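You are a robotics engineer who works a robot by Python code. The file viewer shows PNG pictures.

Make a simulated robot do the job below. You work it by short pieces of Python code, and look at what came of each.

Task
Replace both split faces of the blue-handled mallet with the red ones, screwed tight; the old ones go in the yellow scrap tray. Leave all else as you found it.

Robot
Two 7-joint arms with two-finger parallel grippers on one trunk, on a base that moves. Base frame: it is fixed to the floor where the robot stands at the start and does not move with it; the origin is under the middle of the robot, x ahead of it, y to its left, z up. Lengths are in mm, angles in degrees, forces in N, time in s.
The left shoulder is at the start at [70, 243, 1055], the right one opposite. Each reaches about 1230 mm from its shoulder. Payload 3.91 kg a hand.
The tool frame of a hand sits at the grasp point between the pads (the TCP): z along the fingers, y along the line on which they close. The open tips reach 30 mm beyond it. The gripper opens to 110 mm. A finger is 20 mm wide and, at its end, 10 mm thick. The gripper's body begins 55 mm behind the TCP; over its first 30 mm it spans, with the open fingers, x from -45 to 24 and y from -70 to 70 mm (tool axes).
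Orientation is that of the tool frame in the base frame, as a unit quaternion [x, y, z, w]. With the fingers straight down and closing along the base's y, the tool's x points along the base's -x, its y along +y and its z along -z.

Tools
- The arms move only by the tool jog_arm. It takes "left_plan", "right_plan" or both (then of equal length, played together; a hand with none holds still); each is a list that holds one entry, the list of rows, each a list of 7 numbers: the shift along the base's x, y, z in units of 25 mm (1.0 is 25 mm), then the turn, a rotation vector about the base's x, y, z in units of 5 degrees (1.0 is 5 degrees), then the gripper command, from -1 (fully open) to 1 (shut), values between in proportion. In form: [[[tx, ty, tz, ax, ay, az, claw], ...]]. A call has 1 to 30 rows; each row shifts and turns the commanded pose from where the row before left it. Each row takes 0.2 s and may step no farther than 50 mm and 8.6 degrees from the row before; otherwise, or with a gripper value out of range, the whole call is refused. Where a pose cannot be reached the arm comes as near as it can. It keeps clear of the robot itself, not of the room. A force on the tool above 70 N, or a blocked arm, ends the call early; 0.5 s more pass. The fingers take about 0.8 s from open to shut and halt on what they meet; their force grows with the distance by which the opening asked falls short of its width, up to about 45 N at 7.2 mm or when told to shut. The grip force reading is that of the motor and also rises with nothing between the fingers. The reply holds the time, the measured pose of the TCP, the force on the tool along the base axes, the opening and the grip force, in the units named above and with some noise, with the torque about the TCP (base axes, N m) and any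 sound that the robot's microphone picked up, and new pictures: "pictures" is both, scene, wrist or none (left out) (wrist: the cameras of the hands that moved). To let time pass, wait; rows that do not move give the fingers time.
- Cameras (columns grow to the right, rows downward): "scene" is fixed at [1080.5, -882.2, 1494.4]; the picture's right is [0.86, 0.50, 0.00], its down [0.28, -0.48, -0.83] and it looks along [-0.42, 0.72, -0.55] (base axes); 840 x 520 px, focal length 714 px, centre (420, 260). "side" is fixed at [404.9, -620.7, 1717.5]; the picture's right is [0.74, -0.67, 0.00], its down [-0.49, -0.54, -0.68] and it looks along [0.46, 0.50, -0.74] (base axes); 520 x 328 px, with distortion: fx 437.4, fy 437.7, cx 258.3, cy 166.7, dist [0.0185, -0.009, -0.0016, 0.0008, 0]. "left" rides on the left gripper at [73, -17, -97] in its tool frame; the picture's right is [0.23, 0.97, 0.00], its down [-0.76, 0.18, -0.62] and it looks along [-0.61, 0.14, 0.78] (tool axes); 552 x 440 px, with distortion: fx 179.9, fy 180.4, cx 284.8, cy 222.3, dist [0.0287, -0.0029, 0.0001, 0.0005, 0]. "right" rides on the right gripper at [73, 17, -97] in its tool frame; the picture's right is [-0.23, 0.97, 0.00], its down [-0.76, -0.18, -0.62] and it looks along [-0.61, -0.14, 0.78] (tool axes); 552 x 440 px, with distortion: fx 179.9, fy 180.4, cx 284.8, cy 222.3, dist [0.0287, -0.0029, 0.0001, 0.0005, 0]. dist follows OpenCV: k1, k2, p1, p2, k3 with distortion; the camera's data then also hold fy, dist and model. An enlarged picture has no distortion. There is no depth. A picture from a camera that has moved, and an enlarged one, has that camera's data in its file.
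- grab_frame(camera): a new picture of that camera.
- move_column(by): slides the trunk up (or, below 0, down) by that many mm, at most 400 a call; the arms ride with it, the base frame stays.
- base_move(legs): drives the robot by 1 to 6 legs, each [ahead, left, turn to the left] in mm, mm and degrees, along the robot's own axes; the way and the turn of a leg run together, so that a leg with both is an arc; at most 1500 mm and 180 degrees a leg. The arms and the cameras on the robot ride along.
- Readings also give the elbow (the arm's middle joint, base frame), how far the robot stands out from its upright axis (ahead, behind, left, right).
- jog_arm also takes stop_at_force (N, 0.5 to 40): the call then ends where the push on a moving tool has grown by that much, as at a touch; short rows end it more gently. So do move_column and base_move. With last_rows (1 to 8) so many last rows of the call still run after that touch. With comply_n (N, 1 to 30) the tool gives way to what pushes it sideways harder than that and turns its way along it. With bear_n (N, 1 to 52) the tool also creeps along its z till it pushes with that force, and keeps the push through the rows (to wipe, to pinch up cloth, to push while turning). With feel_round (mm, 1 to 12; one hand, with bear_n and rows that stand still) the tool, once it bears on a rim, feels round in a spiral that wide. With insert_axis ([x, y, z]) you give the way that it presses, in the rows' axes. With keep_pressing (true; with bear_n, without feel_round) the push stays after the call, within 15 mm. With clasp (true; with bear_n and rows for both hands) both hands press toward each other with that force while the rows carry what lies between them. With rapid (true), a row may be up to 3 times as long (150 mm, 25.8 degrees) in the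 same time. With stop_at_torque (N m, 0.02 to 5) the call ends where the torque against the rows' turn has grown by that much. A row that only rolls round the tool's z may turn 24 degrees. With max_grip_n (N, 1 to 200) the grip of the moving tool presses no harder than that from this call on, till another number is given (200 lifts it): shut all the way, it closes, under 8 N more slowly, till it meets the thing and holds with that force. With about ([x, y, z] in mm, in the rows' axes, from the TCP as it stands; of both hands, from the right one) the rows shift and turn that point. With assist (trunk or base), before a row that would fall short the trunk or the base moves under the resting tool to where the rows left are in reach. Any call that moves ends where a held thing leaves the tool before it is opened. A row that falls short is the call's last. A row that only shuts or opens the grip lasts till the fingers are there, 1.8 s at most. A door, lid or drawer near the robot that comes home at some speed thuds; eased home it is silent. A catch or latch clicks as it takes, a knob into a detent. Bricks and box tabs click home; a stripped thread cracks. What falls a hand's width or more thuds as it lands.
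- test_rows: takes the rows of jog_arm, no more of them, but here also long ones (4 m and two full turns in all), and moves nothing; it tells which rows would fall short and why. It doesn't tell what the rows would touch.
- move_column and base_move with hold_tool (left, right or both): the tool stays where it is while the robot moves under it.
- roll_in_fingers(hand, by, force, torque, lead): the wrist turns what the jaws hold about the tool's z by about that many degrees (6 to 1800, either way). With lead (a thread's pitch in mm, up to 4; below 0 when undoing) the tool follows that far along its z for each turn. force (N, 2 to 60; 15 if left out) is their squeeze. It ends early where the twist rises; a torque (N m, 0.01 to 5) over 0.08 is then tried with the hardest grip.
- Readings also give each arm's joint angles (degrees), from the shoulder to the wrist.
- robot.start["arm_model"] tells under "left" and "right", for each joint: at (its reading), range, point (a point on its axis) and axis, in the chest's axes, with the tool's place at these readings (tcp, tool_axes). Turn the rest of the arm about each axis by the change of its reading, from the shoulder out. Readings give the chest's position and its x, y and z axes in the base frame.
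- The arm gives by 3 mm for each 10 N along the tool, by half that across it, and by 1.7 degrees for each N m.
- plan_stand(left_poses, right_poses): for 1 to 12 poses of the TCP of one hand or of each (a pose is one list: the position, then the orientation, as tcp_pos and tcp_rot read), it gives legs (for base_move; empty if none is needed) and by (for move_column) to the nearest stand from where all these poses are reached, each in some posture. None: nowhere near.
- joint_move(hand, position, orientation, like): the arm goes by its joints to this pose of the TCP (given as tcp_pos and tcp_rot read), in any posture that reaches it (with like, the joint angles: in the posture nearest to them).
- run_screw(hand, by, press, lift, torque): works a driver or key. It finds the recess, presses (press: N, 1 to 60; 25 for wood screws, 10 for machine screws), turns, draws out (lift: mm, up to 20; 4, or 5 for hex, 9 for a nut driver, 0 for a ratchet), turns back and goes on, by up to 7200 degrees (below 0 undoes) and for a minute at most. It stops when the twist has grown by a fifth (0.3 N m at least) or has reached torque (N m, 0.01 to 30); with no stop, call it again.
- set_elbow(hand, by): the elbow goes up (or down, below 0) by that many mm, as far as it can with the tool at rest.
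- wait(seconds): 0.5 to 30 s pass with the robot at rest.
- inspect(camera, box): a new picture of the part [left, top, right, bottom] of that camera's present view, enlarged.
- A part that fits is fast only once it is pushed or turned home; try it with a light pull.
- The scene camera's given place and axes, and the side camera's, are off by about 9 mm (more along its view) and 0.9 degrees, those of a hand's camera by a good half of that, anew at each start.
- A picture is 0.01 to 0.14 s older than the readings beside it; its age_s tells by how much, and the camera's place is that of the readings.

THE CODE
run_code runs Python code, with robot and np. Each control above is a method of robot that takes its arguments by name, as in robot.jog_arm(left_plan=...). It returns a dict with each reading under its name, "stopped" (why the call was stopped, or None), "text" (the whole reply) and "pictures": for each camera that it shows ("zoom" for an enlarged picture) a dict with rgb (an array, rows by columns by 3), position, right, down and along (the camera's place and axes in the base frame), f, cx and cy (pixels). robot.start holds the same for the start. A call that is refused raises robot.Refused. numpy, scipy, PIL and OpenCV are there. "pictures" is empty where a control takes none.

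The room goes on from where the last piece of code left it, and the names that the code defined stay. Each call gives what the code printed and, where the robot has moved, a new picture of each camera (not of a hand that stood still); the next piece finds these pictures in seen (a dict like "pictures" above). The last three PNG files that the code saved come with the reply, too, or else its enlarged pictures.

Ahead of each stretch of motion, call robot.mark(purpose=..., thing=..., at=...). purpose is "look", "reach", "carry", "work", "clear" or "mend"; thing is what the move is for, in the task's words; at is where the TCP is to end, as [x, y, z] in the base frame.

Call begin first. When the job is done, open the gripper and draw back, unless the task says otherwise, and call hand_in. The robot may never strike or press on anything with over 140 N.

Request:
begin()

```text
The code runs in /workdir/runs/start0.
t: 0.0
left_tcp_pos: [879.6, 49.7, 1111.7]
left_tcp_rot: [0.0, 1.0, 0.001, 0.0]
left_contact_force: [0.4, 0.2, -0.8]
left_moment: [-0.02, 0.03, -0.01]
left_finger_gap: 110.1
left_grip_force: 0.0
left_joint angles: [97.3, 22.7, -73.0, 77.3, -87.8, 110.4, -124.1]
left_elbow: [577.4, 418.3, 1130.8]
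right_tcp_pos: [535.2, -513.6, 1185.3]
right_tcp_rot: [0.0, 1.0, 0.0, 0.001]
right_contact_force: [-0.5, -0.8, 0.7]
right_moment: [0.0, 0.0, -0.02]
right_finger_gap: 109.8
right_grip_force: 0.0
right_joint angles: [6.7, 116.7, 14.2, 115.5, 122.9, -95.8, 29.1]
right_elbow: [77.1, -722.9, 1310.9]
trunk travel left (down, up): [-500.0, 440.0]
robot x, y, heading: [-1.2, 0.7, 0.2]
stands out: [943.0, 270.0, 510.0, 824.0]
chest position: [7.6, -1.6, 1054.4]
chest axes: [[1.0, 0.0, -0.0083], [0.0, 1.0, 0.0031], [0.0083, -0.0031, 1.0]]
at 0 s; pictures: scene, right, left, side
```

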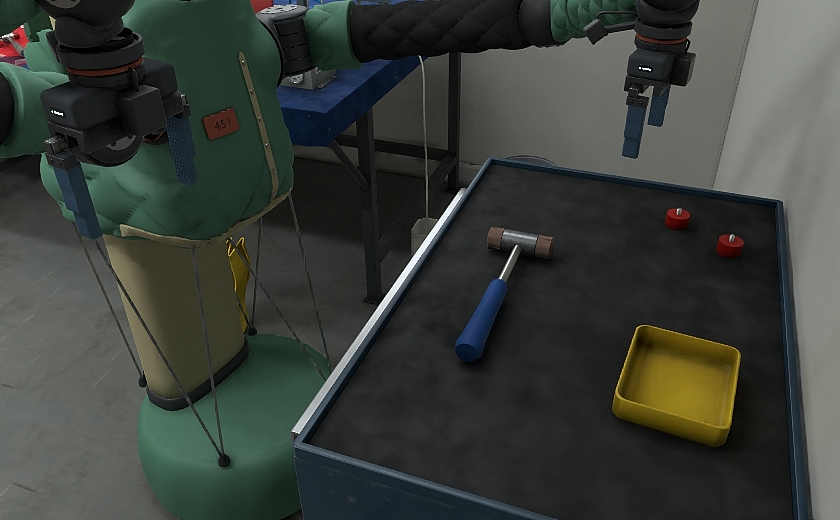

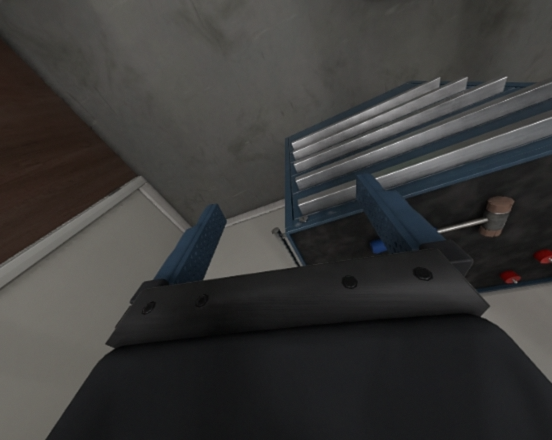

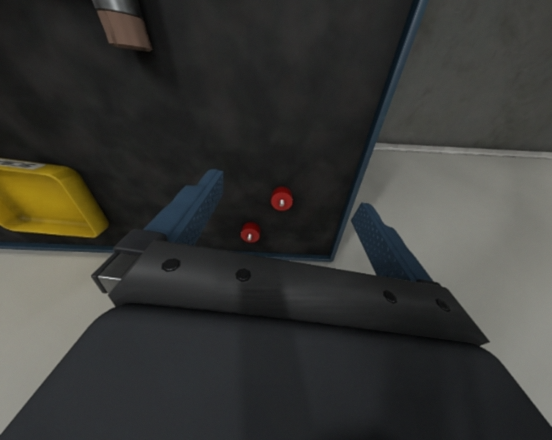

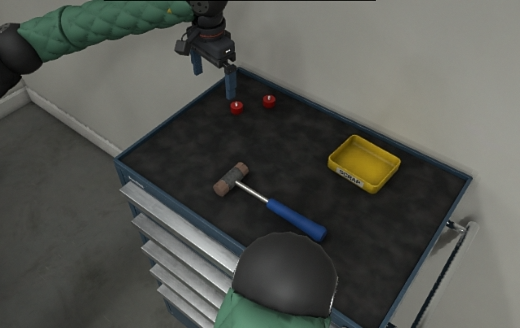

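```python
import pprint
s=robot.start
print({k:v for k,v in s.items() if k not in('pictures','text','arm_model')})
pprint.pprint(s['arm_model'])
for k,p in s['pictures'].items():
    print(k,{a:b for a,b in p.items() if a!='rgb'})
z1=robot.inspect(camera='scene',box=[440,205,580,295])
z2=robot.inspect(camera='scene',box=[640,190,770,275])
z3=robot.inspect(camera='side',box=[195,145,340,250])
for z in (z1,z2,z3): print({a:b for a,b in z['pictures']['zoom'].items() if a!='rgb'}, z['pictures']['zoom']['rgb'].shape)
```

```text
{'stopped': None, 't': 0.0, 'left_tcp_pos': [879.6, 49.7, 1111.7], 'left_tcp_rot': [0.0, 1.0, 0.001, 0.0], 'left_contact_force': [0.4, 0.2, -0.8], 'left_moment': [-0.02, 0.03, -0.01], 'left_finger_gap': 110.1, 'left_grip_force': 0.0, 'left_joint angles': [97.3, 22.7, -73.0, 77.3, -87.8, 110.4, -124.1], 'left_elbow': [577.4, 418.3, 1130.8], 'right_tcp_pos': [535.2, -513.6, 1185.3], 'right_tcp_rot': [0.0, 1.0, 0.0, 0.001], 'right_contact_force': [-0.5, -0.8, 0.7], 'right_moment': [0.0, 0.0, -0.02], 'right_finger_gap': 109.8, 'right_grip_force': 0.0, 'right_joint angles': [6.7, 116.7, 14.2, 115.5, 122.9, -95.8, 29.1], 'right_elbow': [77.1, -722.9, 1310.9], 'trunk travel left (down, up)': [-500.0, 440.0], 'robot x, y, heading': [-1.2, 0.7, 0.2], 'stands out': [943.0, 270.0, 510.0, 824.0], 'chest position': [7.6, -1.6, 1054.4], 'chest axes': [[1.0, 0.0, -0.0083], [0.0, 1.0, 0.0031], [0.0083, -0.0031, 1.0]]}
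{'left': {'at': [97.35, 22.73, -73.03, 77.28, -87.82, 110.44, -124.08],
          'axis': [[0.0, -1.0, 0.0031],
                   [-0.1361, 0.003, 0.9907],
                   [-0.9138, -0.3867, -0.1244],
                   [0.2419, -0.2721, -0.9314],
                   [-0.5196, 0.7743, -0.3611],
                   [0.8281, 0.5605, 0.0105],
                   [-0.0158, 0.0047, 0.9999]],
          'point': [[61.2, 159.1, 0.8],
                    [61.2, 245.7, 0.5],
                    [209.5, 308.5, 20.7],
                    [567.5, 422.2, 80.5],
                    [680.9, 319.7, 139.8],
                    [857.3, 56.8, 262.4],
                    [858.2, 56.6, 207.4]],
          'range': [[-66.0, 170.0],
                    [-23.0, 147.0],
                    [-147.0, 147.0],
                    [2.0, 144.0],
                    [-164.0, 164.0],
                    [-115.0, 115.0],
                    [-172.0, 172.0]],
          'slides': [False, False, False, False, False, False, False],
          'tcp': [860.3, 55.9, 72.5],
          'tool_axes': [[-0.9999, -0.0003, -0.0158],
                        [-0.0002, 1.0, -0.0047],
                        [0.0158, -0.0047, -0.9999]]},
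 'right': {'at': [6.71, 116.7, 14.2, 115.46, 122.92, -95.84, 29.08],
           'axis': [[0.0, -1.0, 0.0031],
                    [-0.9921, -0.0004, -0.1251],
                    [-0.0562, -0.892, 0.4485],
                    [-0.3518, 0.4381, 0.8272],
                    [0.8678, 0.4839, 0.1128],
                    [0.4857, -0.874, 0.0125],
                    [0.0158, -0.0055, -0.9999]],
           'point': [[61.2, -152.6, 1.7],
                     [61.2, -239.3, 2.0],
                     [52.1, -384.0, 74.7],
                     [65.5, -717.5, 257.1],
                     [217.1, -668.4, 295.5],
                     [511.7, -504.1, 333.8],
                     [512.6, -504.4, 278.8]],
           'range': [[-66.0, 170.0],
                     [-23.0, 147.0],
                     [-147.0, 147.0],
                     [2.0, 144.0],
                     [-164.0, 164.0],
                     [-115.0, 115.0],
                     [-172.0, 172.0]],
           'slides': [False, False, False, False, False, False, False],
           'tcp': [514.7, -505.1, 143.9],
           'tool_axes': [[-0.9999, 0.0003, -0.0158],
                         [0.0003, 1.0, -0.0055],
                         [0.0158, -0.0055, -0.9999]]}}
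scene {'position': array([1080.5, -882.2, 1494.4]), 'right': array([0.8637, 0.504 , 0.    ]), 'down': array([ 0.2778, -0.4761, -0.8344]), 'along': array([-0.4206,  0.7206, -0.5512]), 'f': 714.3, 'cx': 420.0, 'cy': 260.0, 'age_s': 0.103}
right {'position': array([ 461.5, -494.4, 1283.1]), 'right': array([0.2275, 0.9738, 0.    ]), 'down': array([ 0.7618, -0.178 ,  0.6228]), 'along': array([ 0.6064, -0.1416, -0.7824]), 'f': 179.9, 'cx': 284.8, 'cy': 222.3, 'fy': 180.4, 'dist': array([ 0.0287, -0.0029,  0.0001,  0.0005,  0.    ]), 'model': 'radial', 'age_s': 0.105}
left {'position': array([ 805.4,   31.6, 1209.6]), 'right': array([-0.2275,  0.9738,  0.0013]), 'down': array([0.7618, 0.1772, 0.623 ]), 'along': array([ 0.6065,  0.1427, -0.7822]), 'f': 179.9, 'cx': 284.8, 'cy': 222.3, 'fy': 180.4, 'dist': array([ 0.0287, -0.0029,  0.0001,  0.0005,  0.    ]), 'model': 'radial', 'age_s': 0.111}
side {'position': array([ 404.9, -620.7, 1717.5]), 'right': array([ 0.7395, -0.6731,  0.    ]), 'down': array([-0.495 , -0.5438, -0.6777]), 'along': array([ 0.4562,  0.5012, -0.7353]), 'f': 437.4, 'cx': 258.3, 'cy': 166.7, 'fy': 437.7, 'dist': array([ 0.0185, -0.009 , -0.0016,  0.0008,  0.    ]), 'model': 'radial', 'age_s': 0.1}
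{'position': array([1080.5, -882.2, 1494.4]), 'right': array([0.8637, 0.504 , 0.    ]), 'down': array([ 0.2778, -0.4761, -0.8344]), 'along': array([-0.4206,  0.7206, -0.5512]), 'f': 4127.3, 'cx': -100.0, 'cy': 317.8, 'age_s': 0.103} (520, 840, 3)
{'position': array([1080.5, -882.2, 1494.4]), 'right': array([0.8637, 0.504 , 0.    ]), 'down': array([ 0.2778, -0.4761, -0.8344]), 'along': array([-0.4206,  0.7206, -0.5512]), 'f': 4370.1, 'cx': -1323.5, 'cy': 428.2, 'age_s': 0.103} (520, 840, 3)
{'position': array([ 404.9, -620.7, 1717.5]), 'right': array([ 0.7395, -0.6731,  0.    ]), 'down': array([-0.495 , -0.5438, -0.6777]), 'along': array([ 0.4562,  0.5012, -0.7353]), 'f': 1364.7, 'cx': 231.3, 'cy': 67.5, 'age_s': 0.1} (327, 520, 3)
at 0 s; pictures: 002_zoom.png, 003_zoom.png, 004_zoom.png
```

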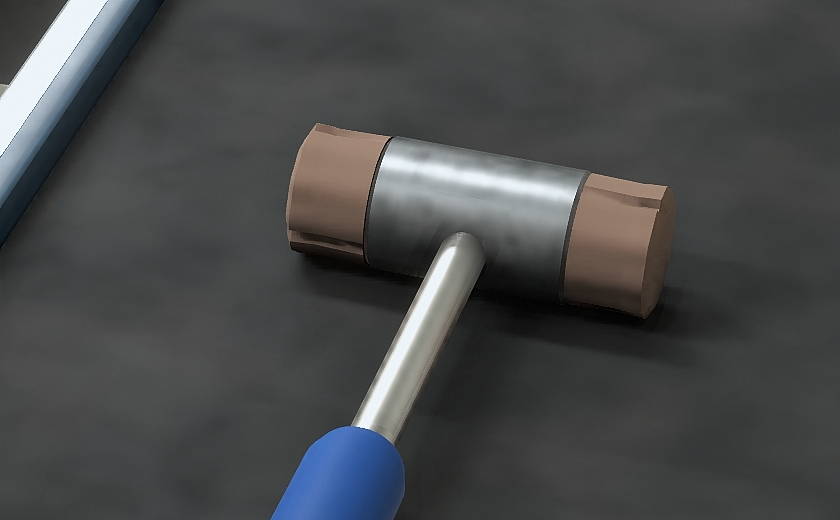

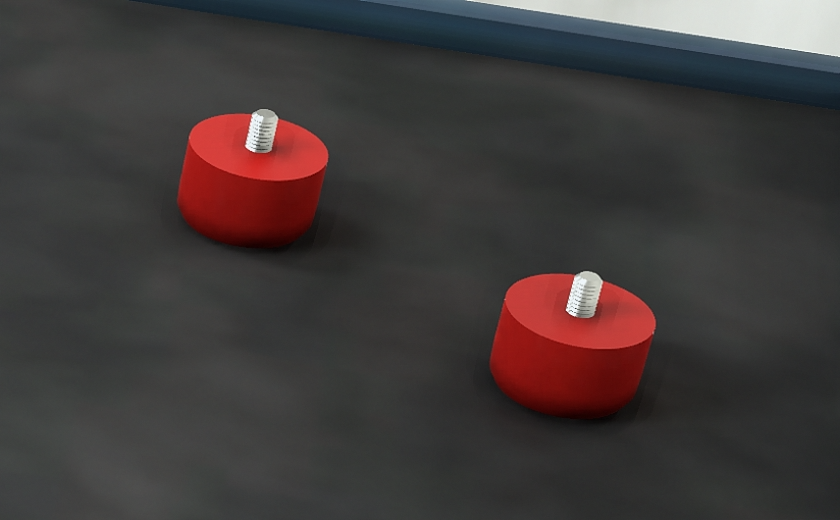

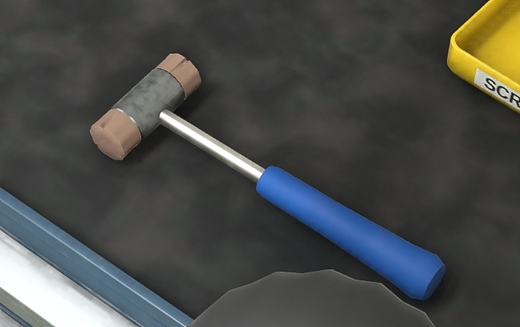

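```python
import cv2
from scipy.spatial.transform import Rotation as Rot
from PIL import Image
def ray(c,u,v):
    if 'dist' in c and c.get('dist') is not None:
        K=np.array([[c['f'],0,c['cx']],[0,c.get('fy',c['f']),c['cy']],[0,0,1]])
        p=cv2.undistortPoints(np.array([[[u,v]]],float),K,np.array(c['dist']))[0,0]
    else: p=[(u-c['cx'])/c['f'],(v-c['cy'])/c['f']]
    d=np.array(c['right'])*p[0]+np.array(c['down'])*p[1]+np.array(c['along'])
    return np.array(c['position'],float),d/np.linalg.norm(d)
def tri(*rs):
    A=np.zeros((3,3));b=np.zeros(3)
    for o,d in rs:
        M=np.eye(3)-np.outer(d,d);A+=M;b+=M@o
    x=np.linalg.solve(A,b)
    return x,[round(float(np.linalg.norm(np.cross(x-o,d))),1) for o,d in rs]
def onz(r,z):
    o,d=r;return o+d*(z-o[2])/d[2]
def proj(c,P):
    P=np.atleast_2d(P)-np.array(c['position'])
    Q=np.c_[P@c['right'],P@c['down'],P@c['along']]
    K=np.array([[c['f'],0,c['cx']],[0,c.get('fy',c['f']),c['cy']],[0,0,1]])
    d=np.array(c['dist']) if c.get('dist') is not None else np.zeros(5)
    return cv2.projectPoints(Q,np.zeros(3),np.zeros(3),K,d)[0][:,0]
np.set_printoptions(precision=2,suppress=True,linewidth=160)
Z1,Z2,Z3=[z['pictures']['zoom'] for z in (z1,z2,z3)]
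def zoom(cam,box):
    return robot.inspect(camera=cam,box=box)['pictures']['zoom']
Z4=zoom('side',[215,80,295,130])
Z5=zoom('left',[225,175,315,255])
Z6=zoom('left',[75,0,175,80])
for Z in (Z4,Z5,Z6): print({a:b for a,b in Z.items() if a!='rgb'},Z['rgb'].shape)
```

```text
{'position': array([ 404.9, -620.7, 1717.5]), 'right': array([ 0.74, -0.67,  0.  ]), 'down': array([-0.49, -0.54, -0.68]), 'along': array([ 0.46,  0.5 , -0.74]), 'f': 2845.1, 'cx': 281.2, 'cy': 564.0, 'age_s': 0.1} (327, 520, 3)
{'position': array([ 805.4,   31.6, 1209.6]), 'right': array([-0.23,  0.97,  0.  ]), 'down': array([0.76, 0.18, 0.62]), 'along': array([ 0.61,  0.14, -0.78]), 'f': 1000.3, 'cx': 358.0, 'cy': 261.9, 'age_s': 0.111} (443, 552, 3)
{'position': array([ 805.4,   31.6, 1209.6]), 'right': array([-0.23,  0.97,  0.  ]), 'down': array([0.76, 0.18, 0.62]), 'along': array([ 0.61,  0.14, -0.78]), 'f': 1034.9, 'cx': 1159.7, 'cy': 1226.3, 'age_s': 0.111} (443, 552, 3)
at 0 s; pictures: 005_zoom.png, 006_zoom.png, 007_zoom.png
```

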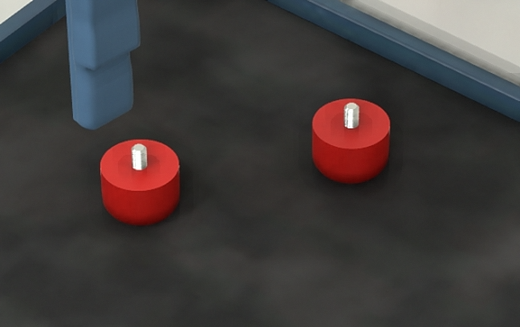

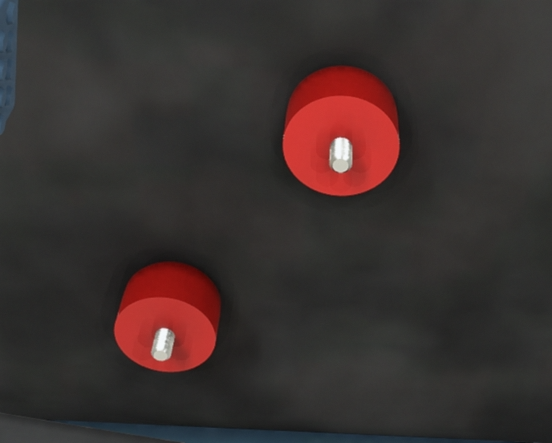

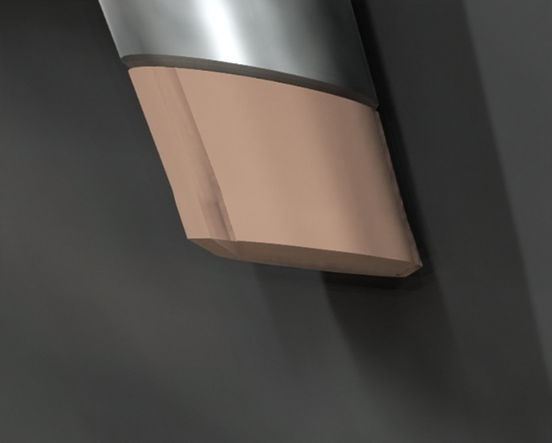

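```python
Z7=zoom('scene',[400,215,620,375])
Z8=zoom('side',[310,120,420,200])
Z9=zoom('scene',[580,310,780,455])
for Z in (Z7,Z8,Z9): print({a:b for a,b in Z.items() if a!='rgb'},Z['rgb'].shape)
```

```text
{'position': array([1080.5, -882.2, 1494.4]), 'right': array([0.86, 0.5 , 0.  ]), 'down': array([ 0.28, -0.48, -0.83]), 'along': array([-0.42,  0.72, -0.55]), 'f': 2321.6, 'cx': 127.5, 'cy': 146.2, 'age_s': 0.103} (520, 840, 3)
{'position': array([ 404.9, -620.7, 1717.5]), 'right': array([ 0.74, -0.67,  0.  ]), 'down': array([-0.49, -0.54, -0.68]), 'along': array([ 0.46,  0.5 , -0.74]), 'f': 1793.2, 'cx': -176.3, 'cy': 190.9, 'age_s': 0.1} (327, 520, 3)
{'position': array([1080.5, -882.2, 1494.4]), 'right': array([0.86, 0.5 , 0.  ]), 'down': array([ 0.28, -0.48, -0.83]), 'along': array([-0.42,  0.72, -0.55]), 'f': 2561.8, 'cx': -512.4, 'cy': -179.3, 'age_s': 0.103} (520, 840, 3)
at 0 s; pictures: 008_zoom.png, 009_zoom.png, 010_zoom.png
```

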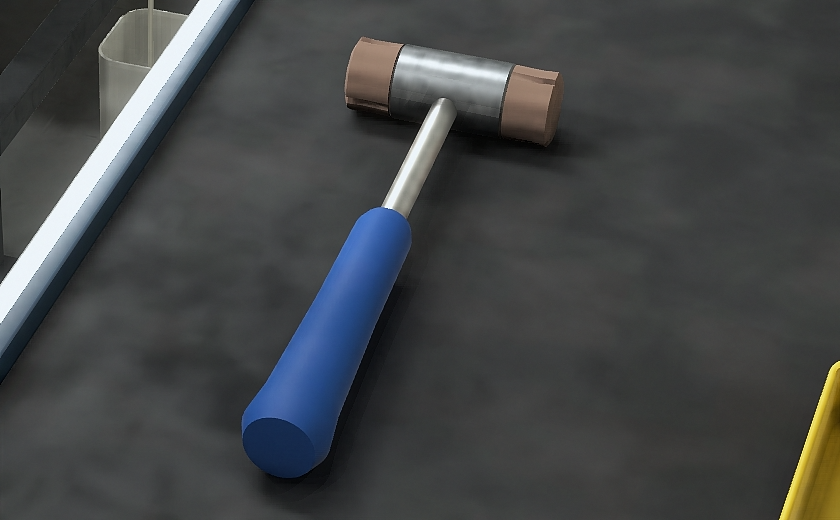

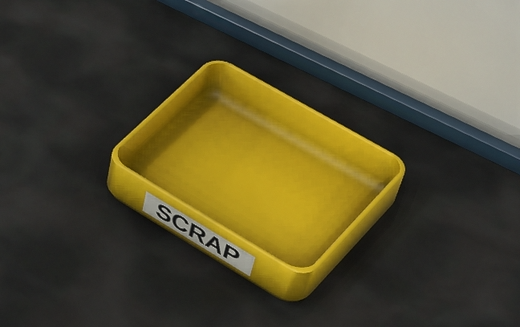

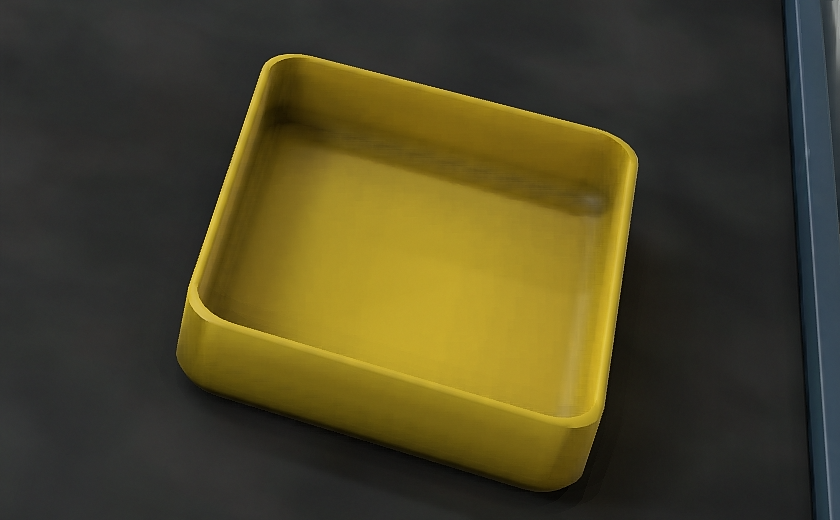

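```python
S=s['pictures']
print('stud1 tip',tri(ray(Z2,264,114),ray(Z4,139,148),ray(Z5,341,165)))
print('stud1 tip',tri(ray(Z2,264,114),ray(Z5,341,165)),tri(ray(Z4,139,148),ray(Z5,341,165)),tri(ray(Z2,264,114),ray(Z4,139,148)))
print('stud1 base',tri(ray(Z2,258.5,147),ray(Z4,140,165),ray(Z5,341,146)))
print('stud2 tip',tri(ray(Z2,588,277),ray(Z4,352,106),ray(Z5,161,353)))
print('stud2 base',tri(ray(Z2,580,311),ray(Z4,351,124),ray(Z5,165,335)))
print('shaft root',tri(ray(Z7,443,108),ray(Z3,163,117)))
print('grip front',tri(ray(Z7,390,222),ray(Z3,264,180)))
print('butt',tri(ray(Z7,279,447),ray(Z3,432,281)))
print('face+',tri(ray(Z1,660,252),ray(Z3,188,70)))
print('face-',tri(ray(Z1,303,187),ray(Z3,107,141)))
for a,b in [((278,57),(116,153)),((630,142),(216,63)),((592,421),(403,165)),((194,310),(306,270))]:
    print('tray',tri(ray(Z9,*a),ray(Z8,*b)))
print('cab',tri(ray(S['scene'],490,158),ray(S['side'],115,158)))
print('cab',tri(ray(S['scene'],783,200),ray(S['side'],240,67),ray(S['left'],334,260)))
```

```text
stud1 tip (array([ 949.46,   62.25, 1000.81]), [3.5, 8.3, 9.8])
stud1 tip (array([948.09,  61.92, 995.65]), [5.9, 5.9]) (array([ 939.42,   56.44, 1013.36]), [7.7, 7.7]) (array([ 954.14,   65.92, 1001.7 ]), [3.8, 3.8])
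stud1 base (array([949.56,  62.2 , 992.2 ]), [3.8, 8.3, 10.1])
stud2 tip (array([1028.51,   24.95,  999.72]), [2.3, 9.6, 10.9])
stud2 base (array([1028.6 ,   24.98,  991.14]), [2.5, 9.1, 10.5])
shaft root (array([ 789.72, -126.67,  986.45]), [1.5, 1.5])
grip front (array([ 805.07, -213.9 ,  986.85]), [0.2, 0.2])
butt (array([ 827.61, -346.43,  985.83]), [1.7, 1.7])
face+ (array([ 830.56, -106.69,  988.5 ]), [2.1, 2.1])
face- (array([ 746.3 , -118.  ,  986.08]), [2.5, 2.5])
tray (array([ 981.53, -226.22, 1004.16]), [4.4, 4.4])
tray (array([1081.21, -214.85, 1003.18]), [2.7, 2.7])
tray (array([1092.73, -336.13, 1004.01]), [2.6, 2.6])
tray (array([ 992.29, -347.41, 1003.97]), [3.3, 3.3])
cab (array([631.78, 124.  , 978.95]), [3.4, 3.4])
cab (array([1073.79,  198.73,  979.23]), [3.6, 10.5, 13.9])
at 0 s; pictures: none, as the robot has not moved
```

```python
import time
G1=zoom('scene',[560,0,760,170])
G2=zoom('scene',[10,40,250,250])
G3=zoom('side',[150,0,290,110])
for Z in (G1,G2,G3): print({a:b for a,b in Z.items() if a in('f','cx','cy')},Z['rgb'].shape)
```

```text
{'f': 2185.1, 'cx': -314.1, 'cy': 795.3} (520, 840, 3)
{'f': 1768.9, 'cx': 1040.0, 'cy': 544.8} (520, 840, 3)
{'f': 1312.8, 'cx': 374.7, 'cy': 496.9} (327, 520, 3)
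at 0 s; pictures: 011_zoom.png, 012_zoom.png, 013_zoom.png
```

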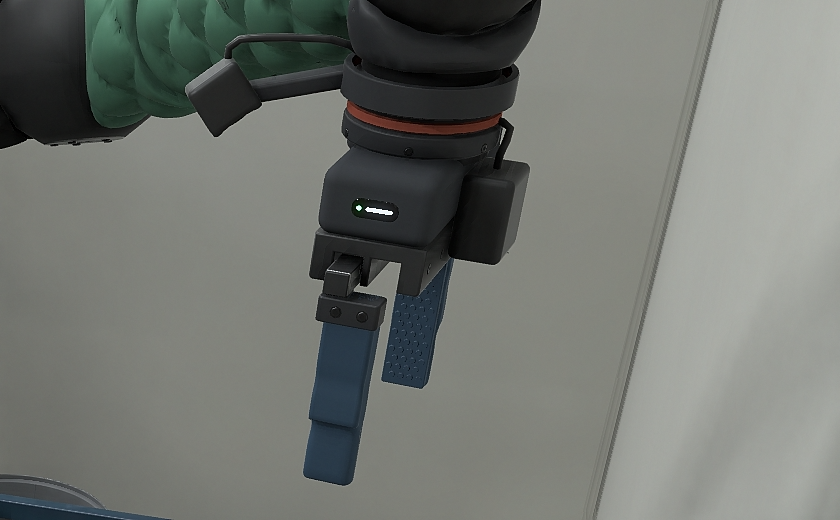

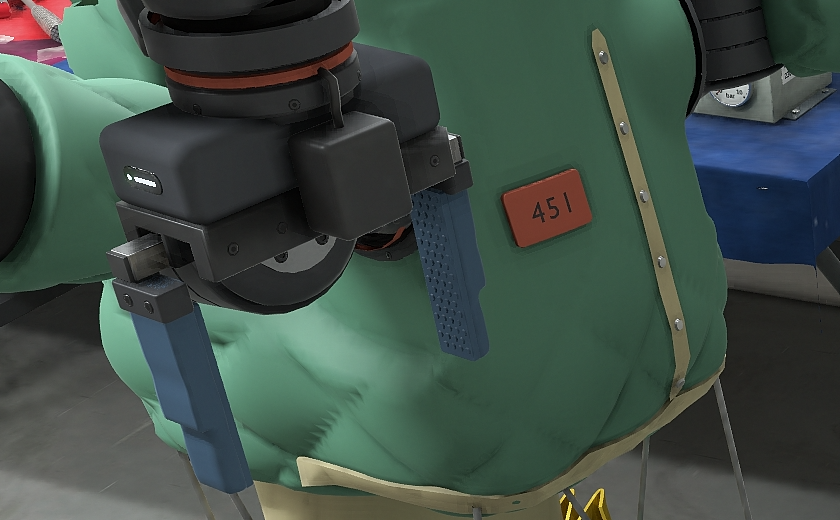

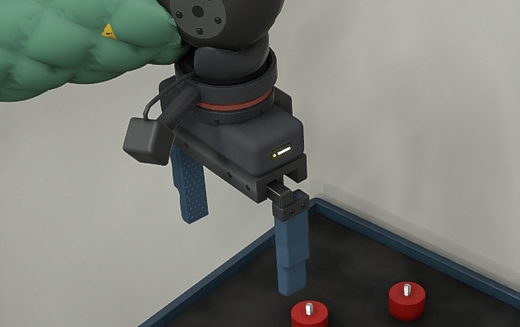

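```python
def pose(r,h): return np.array(r[h+'_tcp_pos'],float),Rot.from_quat(r[h+'_tcp_rot'])
def tips(p,R,gap,z=30):
    out={}
    for sy in(1,-1):
        for sx in(1,-1):
            for nm,y in(('in',gap/2),('out',gap/2+10)):
                out[(sx,sy,nm)]=p+R.apply([10*sx,sy*y,z])
    return out
def overlay(c,pts,name,col=(255,255,0),lines=None):
    im=np.ascontiguousarray(c['rgb'].copy())
    for q in proj(c,np.array(pts)):
        if np.all(np.abs(q)<3000): cv2.circle(im,(int(round(q[0]*8)),int(round(q[1]*8))),12,col,-1,cv2.LINE_AA,3)
    Image.fromarray(im).save(name)
pL,RL=pose(s,'left');pR,RR=pose(s,'right')
TL=tips(pL,RL,110);TR=tips(pR,RR,110)
F1=zoom('scene',[600,100,700,165])
F2=zoom('left',[170,150,260,222])
F3=zoom('left',[330,185,420,257])
overlay(F1,list(TL.values()),'o1.png');overlay(F2,list(TL.values()),'o2.png');overlay(F3,list(TL.values()),'o3.png')
for F in(F1,F2,F3):
    print({k:proj(F,v)[0].round(0).tolist() for k,v in TL.items()})
```

```text
{(1, 1, 'in'): [334.0, 255.0], (1, 1, 'out'): [349.0, 236.0], (-1, 1, 'in'): [445.0, 278.0], (-1, 1, 'out'): [460.0, 258.0], (1, -1, 'in'): [146.0, 486.0], (1, -1, 'out'): [127.0, 509.0], (-1, -1, 'in'): [265.0, 513.0], (-1, -1, 'out'): [247.0, 537.0]}
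{(1, 1, 'in'): [1126.0, 312.0], (1, 1, 'out'): [1194.0, 327.0], (-1, 1, 'in'): [1063.0, 427.0], (-1, 1, 'out'): [1127.0, 440.0], (1, -1, 'in'): [282.0, 133.0], (1, -1, 'out'): [196.0, 115.0], (-1, -1, 'in'): [283.0, 276.0], (-1, -1, 'out'): [203.0, 260.0]}
{(1, 1, 'in'): [146.0, 97.0], (1, 1, 'out'): [214.0, 111.0], (-1, 1, 'in'): [83.0, 212.0], (-1, 1, 'out'): [146.0, 224.0], (1, -1, 'in'): [-696.0, -82.0], (1, -1, 'out'): [-782.0, -100.0], (-1, -1, 'in'): [-696.0, 60.0], (-1, -1, 'out'): [-775.0, 45.0]}
at 0 s; pictures: o1.png, o2.png, o3.png
```

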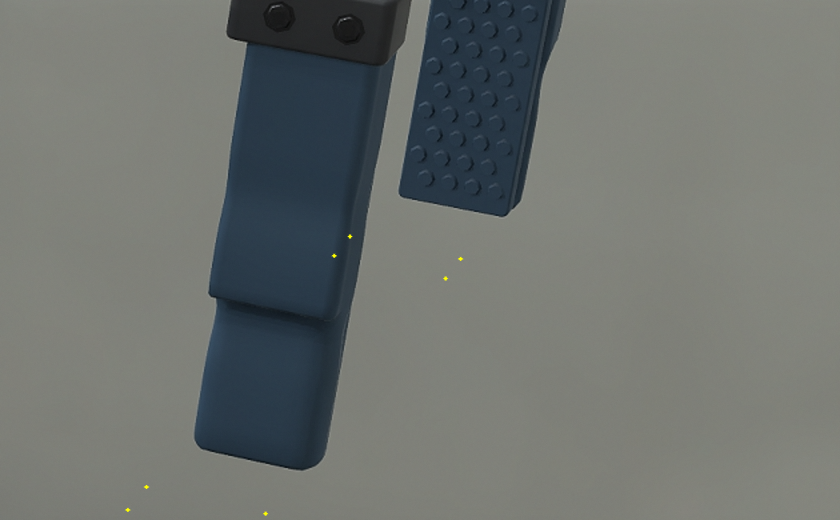

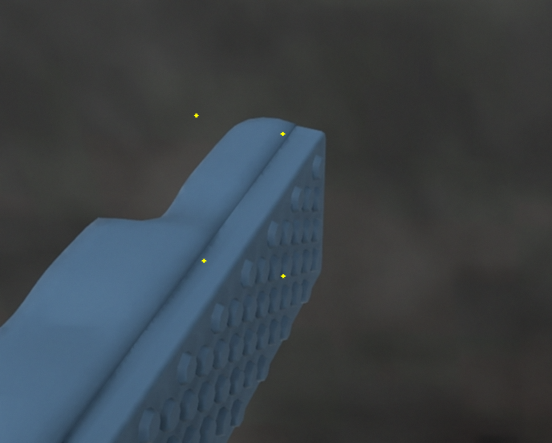

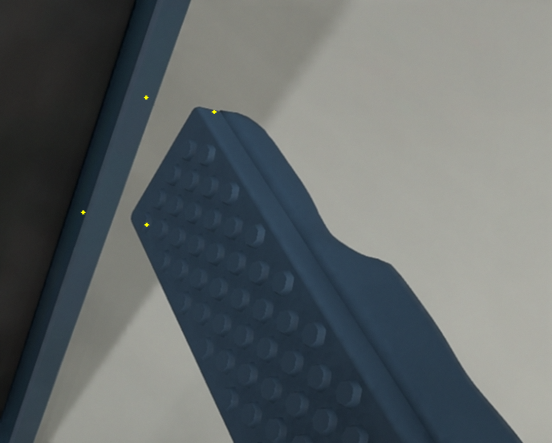

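```python
F4=zoom('side',[180,50,262,102])
F5=zoom('scene',[65,160,215,250])
F6=zoom('right',[160,185,250,257])
for F,T in((F4,TL),(F5,TR),(F6,TR)):
    print({k:proj(F,v)[0].round(0).tolist() for k,v in T.items()})
```

```text
{(1, 1, 'in'): [112.0, 222.0], (1, 1, 'out'): [96.0, 210.0], (-1, 1, 'in'): [154.0, 200.0], (-1, 1, 'out'): [138.0, 188.0], (1, -1, 'in'): [298.0, 361.0], (1, -1, 'out'): [316.0, 374.0], (-1, -1, 'in'): [341.0, 337.0], (-1, -1, 'out'): [359.0, 350.0]}
{(1, 1, 'in'): [521.0, 166.0], (1, 1, 'out'): [563.0, 144.0], (-1, 1, 'in'): [600.0, 192.0], (-1, 1, 'out'): [642.0, 169.0], (1, -1, 'in'): [-2.0, 441.0], (1, -1, 'out'): [-56.0, 469.0], (-1, -1, 'in'): [80.0, 474.0], (-1, -1, 'out'): [27.0, 503.0]}
{(1, 1, 'in'): [1175.0, -82.0], (1, 1, 'out'): [1261.0, -100.0], (-1, 1, 'in'): [1176.0, 60.0], (-1, 1, 'out'): [1255.0, 45.0], (1, -1, 'in'): [334.0, 97.0], (1, -1, 'out'): [266.0, 111.0], (-1, -1, 'in'): [398.0, 212.0], (-1, -1, 'out'): [334.0, 224.0]}
at 0 s; pictures: 017_zoom.png, 018_zoom.png, 019_zoom.png
```

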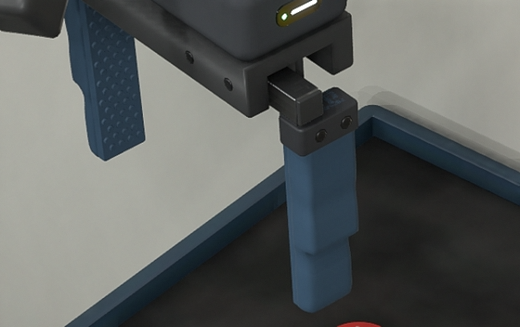

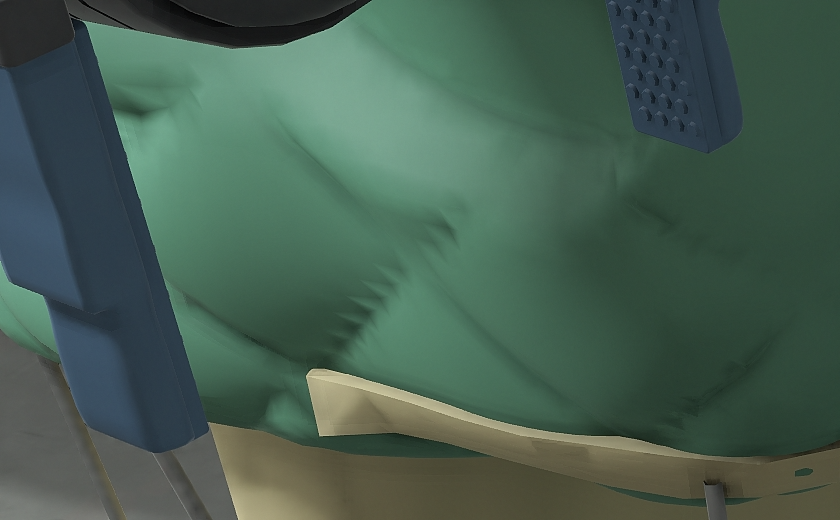

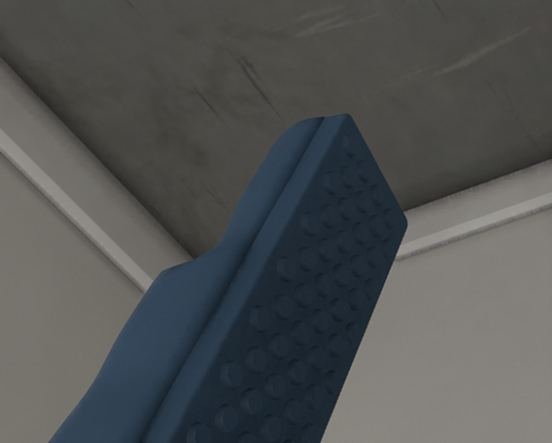

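```python
F7=zoom('right',[330,155,420,227])
F8=zoom('right',[440,185,552,295])
F9=zoom('right',[260,170,350,242])
print({k:proj(F7,v)[0].round(0).tolist() for k,v in TR.items()})
```

```text
{(1, 1, 'in'): [136.0, 101.0], (1, 1, 'out'): [223.0, 83.0], (-1, 1, 'in'): [137.0, 244.0], (-1, 1, 'out'): [216.0, 229.0], (1, -1, 'in'): [-708.0, 280.0], (1, -1, 'out'): [-776.0, 295.0], (-1, -1, 'in'): [-644.0, 396.0], (-1, -1, 'out'): [-707.0, 408.0]}
at 0 s; pictures: 020_zoom.png, 021_zoom.png, 022_zoom.png
```

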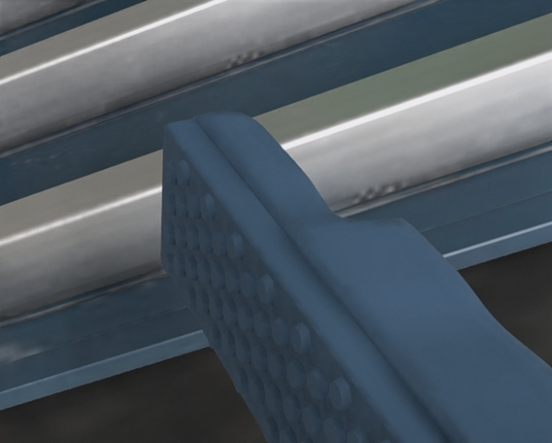

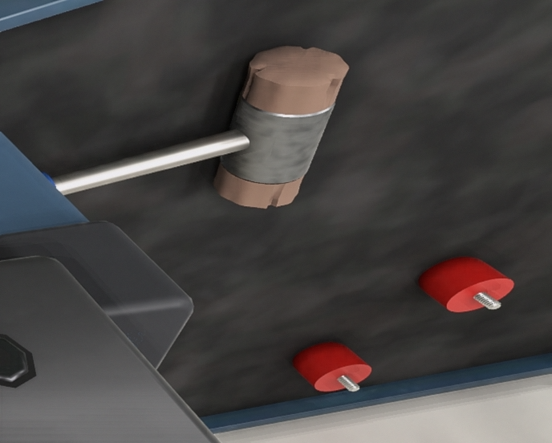

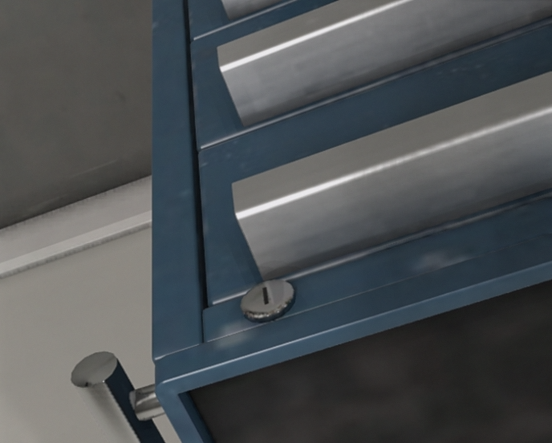

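```python
C1=zoom('scene',[745,180,815,225])
C2=zoom('left',[295,225,365,281])
C3=zoom('scene',[455,140,525,185])
```

```text
at 0 s; pictures: 023_zoom.png, 024_zoom.png, 025_zoom.png
```

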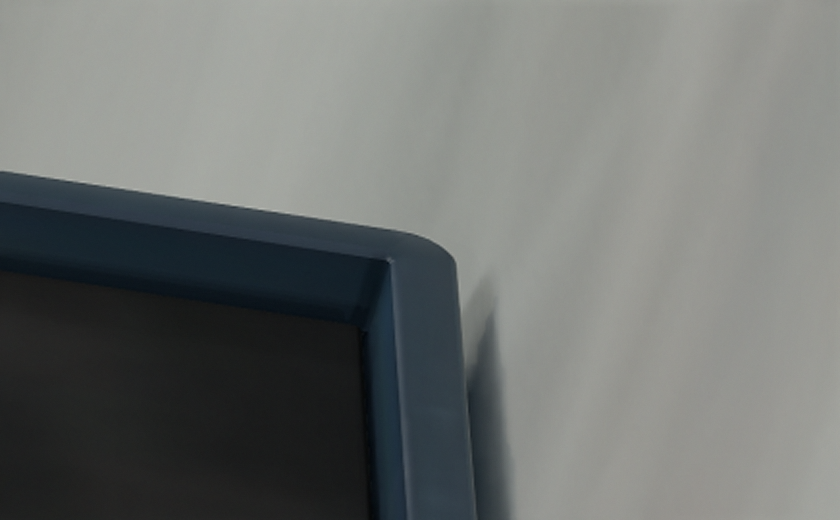

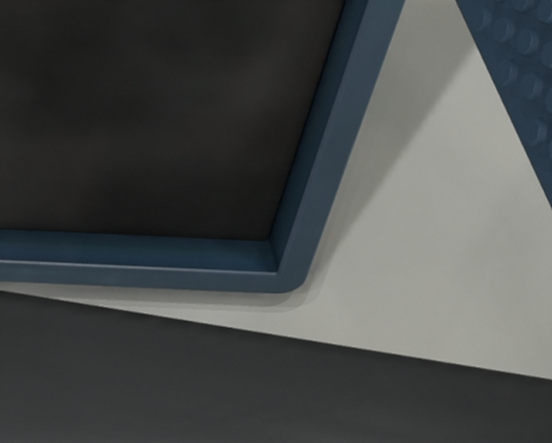

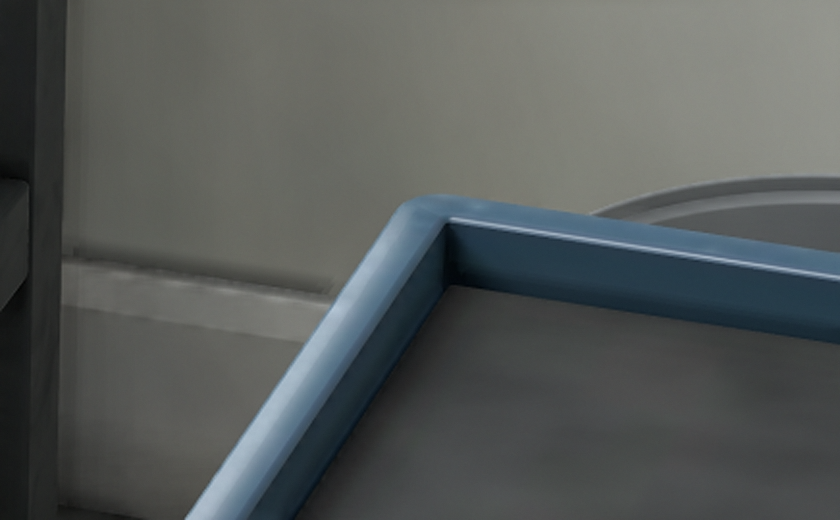

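```python
C4=zoom('side',[95,135,165,180])
C5=zoom('scene',[270,415,340,460])
C6=zoom('side',[195,152,275,202])
```

```text
at 0 s; pictures: 026_zoom.png, 027_zoom.png, 028_zoom.png
```

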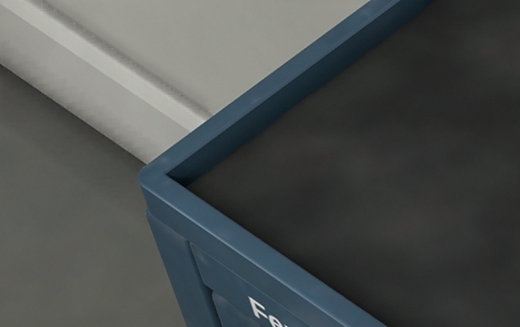

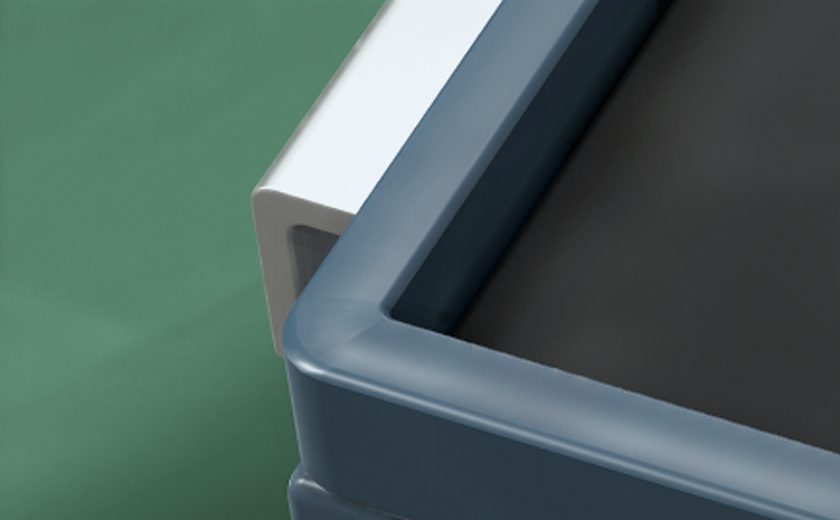

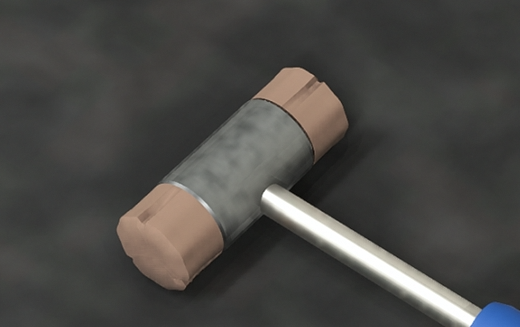

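```python
from scipy.optimize import least_squares
CAMS=['scene','side','left','right']
corr={k:np.zeros(6) for k in CAMS}
def fix(c,name,cr=None):
    x=(corr if cr is None else cr)[name]
    M=np.c_[c['right'],c['down'],c['along']]
    U,_,Vt=np.linalg.svd(M);M=U@Vt
    M2=M@Rot.from_rotvec(np.radians(x[3:])).as_matrix()
    d=dict(c);d['position']=np.array(c['position'])+M@x[:3]
    d['right'],d['down'],d['along']=M2.T
    return d
known=[('scene',F1,TL[(1,1,'in')],(398,196)),('scene',F1,TL[(-1,1,'in')],(508,217)),
('scene',F5,TR[(1,1,'in')],(636,131)),('scene',F5,TR[(-1,1,'in')],(708,154)),('scene',F5,TR[(-1,-1,'in')],(210,431)),
('side',F4,TL[(1,1,'in')],(105,162)),('side',F4,TL[(-1,1,'in')],(145,141)),
('left',F2,TL[(1,-1,'in')],(326,131)),('left',F2,TL[(-1,-1,'in')],(321,272)),
('left',F3,TL[(1,1,'in')],(196,105)),('left',F3,TL[(-1,1,'in')],(130,218)),
('right',F6,TR[(1,-1,'in')],(348,112)),('right',F6,TR[(-1,-1,'in')],(409,224)),
('right',F7,TR[(1,1,'in')],(164,123)),('right',F7,TR[(-1,1,'in')],(162,264))]
obs={
's1':[('scene',Z2,(264,114)),('side',Z4,(139,148)),('left',Z5,(341,165)),('right',F8,(497,305))],
'b1':[('scene',Z2,(258.5,147)),('side',Z4,(140,165)),('left',Z5,(341,146))],
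's2':[('scene',Z2,(588,277)),('side',Z4,(352,106)),('left',Z5,(161,353)),('right',F8,(355,388))],
'b2':[('scene',Z2,(580,311)),('side',Z4,(351,124)),('left',Z5,(165,335))],
'cFL':[('scene',C1,(389,260)),('side',F4,(372,120)),('left',C2,(277,273))],
'cFLb':[('scene',C1,(360,326)),('side',F4,(372,138)),('left',C2,(270,240))],
'cNL':[('scene',C3,(448,221)),('side',C4,(165,176))],
'cNR':[('scene',C5,(387,318)),('right',F9,(177,392))],
'butt':[('scene',Z7,(279,447)),('side',Z3,(432,281))],
'fm':[('side',C6,(151,255)),('right',F8,(299,66))],
}
def solveBA(known,obs,level=()):
    names=list(obs)
    P0=np.array([tri(*[ray(fix(c,n),*uv) for n,c,uv in obs[k]])[0] for k in names])
    def res(x):
        cr={k:x[6*i:6*i+6] for i,k in enumerate(CAMS)};P=dict(zip(names,x[24:].reshape(-1,3)))
        out=[]
        for k in CAMS:
            sp,sr=(6,0.55) if k in('scene','side') else (3.3,0.33)
            out+=list(cr[k][:3]/sp)+list(cr[k][3:]/sr)
        def e(n,c,X,uv,sig):
            cc=fix(c,n,cr);d=(X-cc['position'])@cc['along']
            return list((proj(cc,X)[0]-uv)*d/c['f']/sig)
        for n,c,X,uv in known: out+=e(n,c,X,uv,0.9 if n in('scene','side') else 0.4)
        for k in names:
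            for n,c,uv in obs[k]: out+=e(n,c,P[k],uv,1.5 if k in('butt','fm') else 0.6)
        for a,b in level: out.append((P[a][2]-P[b][2])/0.3)
        return np.array(out)
    x0=np.r_[np.concatenate([corr[k] for k in CAMS]),P0.ravel()]
    r=least_squares(res,x0)
    cov=np.linalg.inv(r.jac.T@r.jac);sd=np.sqrt(np.diag(cov))
    for i,k in enumerate(CAMS): corr[k]=r.x[6*i:6*i+6];print(k,corr[k],sd[6*i:6*i+6])
    P=dict(zip(names,r.x[24:].reshape(-1,3)))
    for i,k in enumerate(names): print(k,P[k],sd[24+3*i:27+3*i])
    print('res',r.fun[24:].round(1))
    return P
LEV=[('s1','s2'),('b1','b2'),('cFL','cNL'),('cFL','cNR')]
P=solveBA(known,obs,LEV)
```

```text
scene [ -5.63   4.69 -17.38  -0.38  -0.59   0.28] [2.93 2.17 1.78 0.14 0.17 0.09]
side [-0.31 10.31  0.69 -0.66  0.13  0.19] [3.73 3.42 3.2  0.19 0.2  0.19]
left [-5.44 -0.1   2.26  0.19 -0.1  -0.43] [0.73 0.54 0.51 0.18 0.24 0.16]
right [-3.73 -2.45  1.53 -0.02  0.47 -0.33] [0.31 0.54 0.5  0.19 0.07 0.09]
s1 [946.66  54.06 987.91] [0.59 0.7  0.74]
b1 [946.86  53.92 979.09] [0.6  0.72 0.76]
s2 [1026.09   15.96  987.88] [0.7  0.73 0.75]
b2 [1026.19   16.08  979.08] [0.71 0.8  0.76]
cFL [1063.51  180.49  968.21] [0.82 1.19 0.79]
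cFLb [1062.48  179.98  958.67] [0.84 1.29 1.02]
cNL [625.9  105.48 968.17] [0.89 1.58 0.83]
cNR [ 738.37 -549.79  968.19] [1.1  0.63 0.8 ]
butt [ 818.37 -358.05  973.04] [1.57 1.93 2.38]
fm [ 736.1  -133.22  976.4 ] [3.2  4.48 4.63]
res [-0.2 -0.2 -0.1 -0.1 -1.5  0.1 -0.3  0.4  0.7 -0.1 -0.5  0.1  0.4 -0.1  0.1 -0.2  0.3  0.9  0.2 -0.7 -0.6  0.4  0.  -0.5  0.4  0.8 -0.1 -0.4 -0.5  0.   0.6
 -0.1 -0.5  0.1 -0.1 -0.7 -0.2  0.4  0.3 -0.1 -0.2  0.3 -0.1  0.   0.3  0.1 -0.4  0.5 -0.5  0.5  0.3 -0.2  0.1 -0.1 -0.  -0.2 -0.1 -0.2 -0.3  0.6  0.4 -0.7
  0.4 -0.4 -0.2  0.1  0.2  0.   0.2  0.2 -0.1 -0.3  0.2 -0.1  0.1 -0.2 -0.2  0.   0.2 -0.2  0.   0.3  0.9  0.   0.4 -0.5  0.1  0.   0.1  0.1]
at 0 s; pictures: none, as the robot has not moved
```

```python
def fr(c,n,u,v): return ray(fix(c,n),u,v)
def ldist(r,p,d):
    o,e=r;n=np.cross(e,d);n/=np.linalg.norm(n);return abs((p-o)@n)
def ringdist(r,c,ax,rad):
    # least distance between a ray and a circle
    u=np.cross(ax,[0.3,0.1,1]);u/=np.linalg.norm(u);v=np.cross(ax,u)
    t=np.linspace(0,2*np.pi,1440);Q=c+rad*(np.outer(np.cos(t),u)+np.outer(np.sin(t),v))
    return np.linalg.norm(np.cross(Q-r[0],r[1]),axis=1).min()
head_sil=[fr(Z1,'scene',400,137),fr(Z1,'scene',585,171),fr(Z1,'scene',372,266),fr(Z1,'scene',555,300),
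 fr(C6,'side',165,177),fr(C6,'side',250,101),fr(C6,'side',228,246),fr(C6,'side',311,166),
 fr(F8,'right',240,102),fr(F8,'right',330,116),fr(F8,'right',305,172),fr(F8,'right',222,160),
 fr(Z6,'left',100,0),fr(Z6,'left',120,55),fr(Z6,'left',352,0),fr(Z6,'left',378,100)]
shaft_sil=[fr(Z1,'scene',441,243),fr(Z1,'scene',351,424),fr(Z1,'scene',485,263),fr(Z1,'scene',395,443),
 fr(C6,'side',277,184),fr(C6,'side',481,309),fr(C6,'side',264,212),fr(C6,'side',452,327),
 fr(F8,'right',236,130),fr(F8,'right',56,177),fr(F8,'right',244,149),fr(F8,'right',68,194)]
def mres(x):
    c=x[:3];a=np.array([np.cos(x[3]),np.sin(x[3]),x[4]]);a/=np.linalg.norm(a)
    h=np.cross(a,[0,0,1.]);h/=np.linalg.norm(h);h=h+x[5]*np.cross(h,a);h/=np.linalg.norm(h)
    return [ldist(r,c,a)-x[6] for r in head_sil]+[ldist(r,c,h)-x[7] for r in shaft_sil]
m=least_squares(mres,[779,-124,976,0.17,0,0,17,6.5]);print(m.x,np.degrees(m.x[3:6]),m.fun.round(1))
HC=m.x[:3];HA=np.array([np.cos(m.x[3]),np.sin(m.x[3]),0]);HH=np.cross(HA,[0,0,1.])
def circ(c,ax,rad,n=36):
    u=np.cross(ax,[0.3,0.1,1]);u/=np.linalg.norm(u);v=np.cross(ax,u)
    t=np.linspace(0,2*np.pi,n,endpoint=False);return c+rad*(np.outer(np.cos(t),u)+np.outer(np.sin(t),v))
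pts=np.vstack([circ(HC+HA*t,HA,m.x[6]) for t in(-45,-25,25,45)]+[circ(HC+HH*100,HH,11.5)])
overlay(fix(Z1,'scene'),pts,'o1.png');overlay(fix(C6,'side'),pts,'o2.png')
pts=np.vstack([circ(np.r_[P[k][:2],z],np.array([0,0,1.]),r) for k in('b1','b2') for z,r in((979,17.5),(959,17.5),(988,3))])
overlay(fix(Z2,'scene'),pts,'o3.png')
for a,b in [((278,57),(116,153)),((630,142),(216,63)),((592,421),(403,165)),((194,310),(306,270))]:
    print('tray',tri(fr(Z9,'scene',*a),fr(Z8,'side',*b)))
```

```text
[ 778.79 -123.14  974.26    0.16   -0.      0.02   15.62    5.2 ] [ 9.4  -0.17  0.97] [ 0.1  0.4  0.  -0.5 -0.2 -0.4  0.3 -0.2  0.5 -0.5 -0.8 -0.  -0.   0.1  0.8  0.6  0.8 -0.2  0.   0.2 -0.2 -0.9  0.1  0.4 -1.  -0.4  0.9  0.3]
tray (array([ 975.01, -236.45,  989.39]), [1.0, 1.0])
tray (array([1076.58, -224.41,  986.92]), [1.6, 1.6])
tray (array([1089.21, -345.47,  986.55]), [1.4, 1.4])
tray (array([ 986.37, -357.44,  988.17]), [0.3, 0.3])
at 0 s; pictures: o1.png, o2.png, o3.png
```

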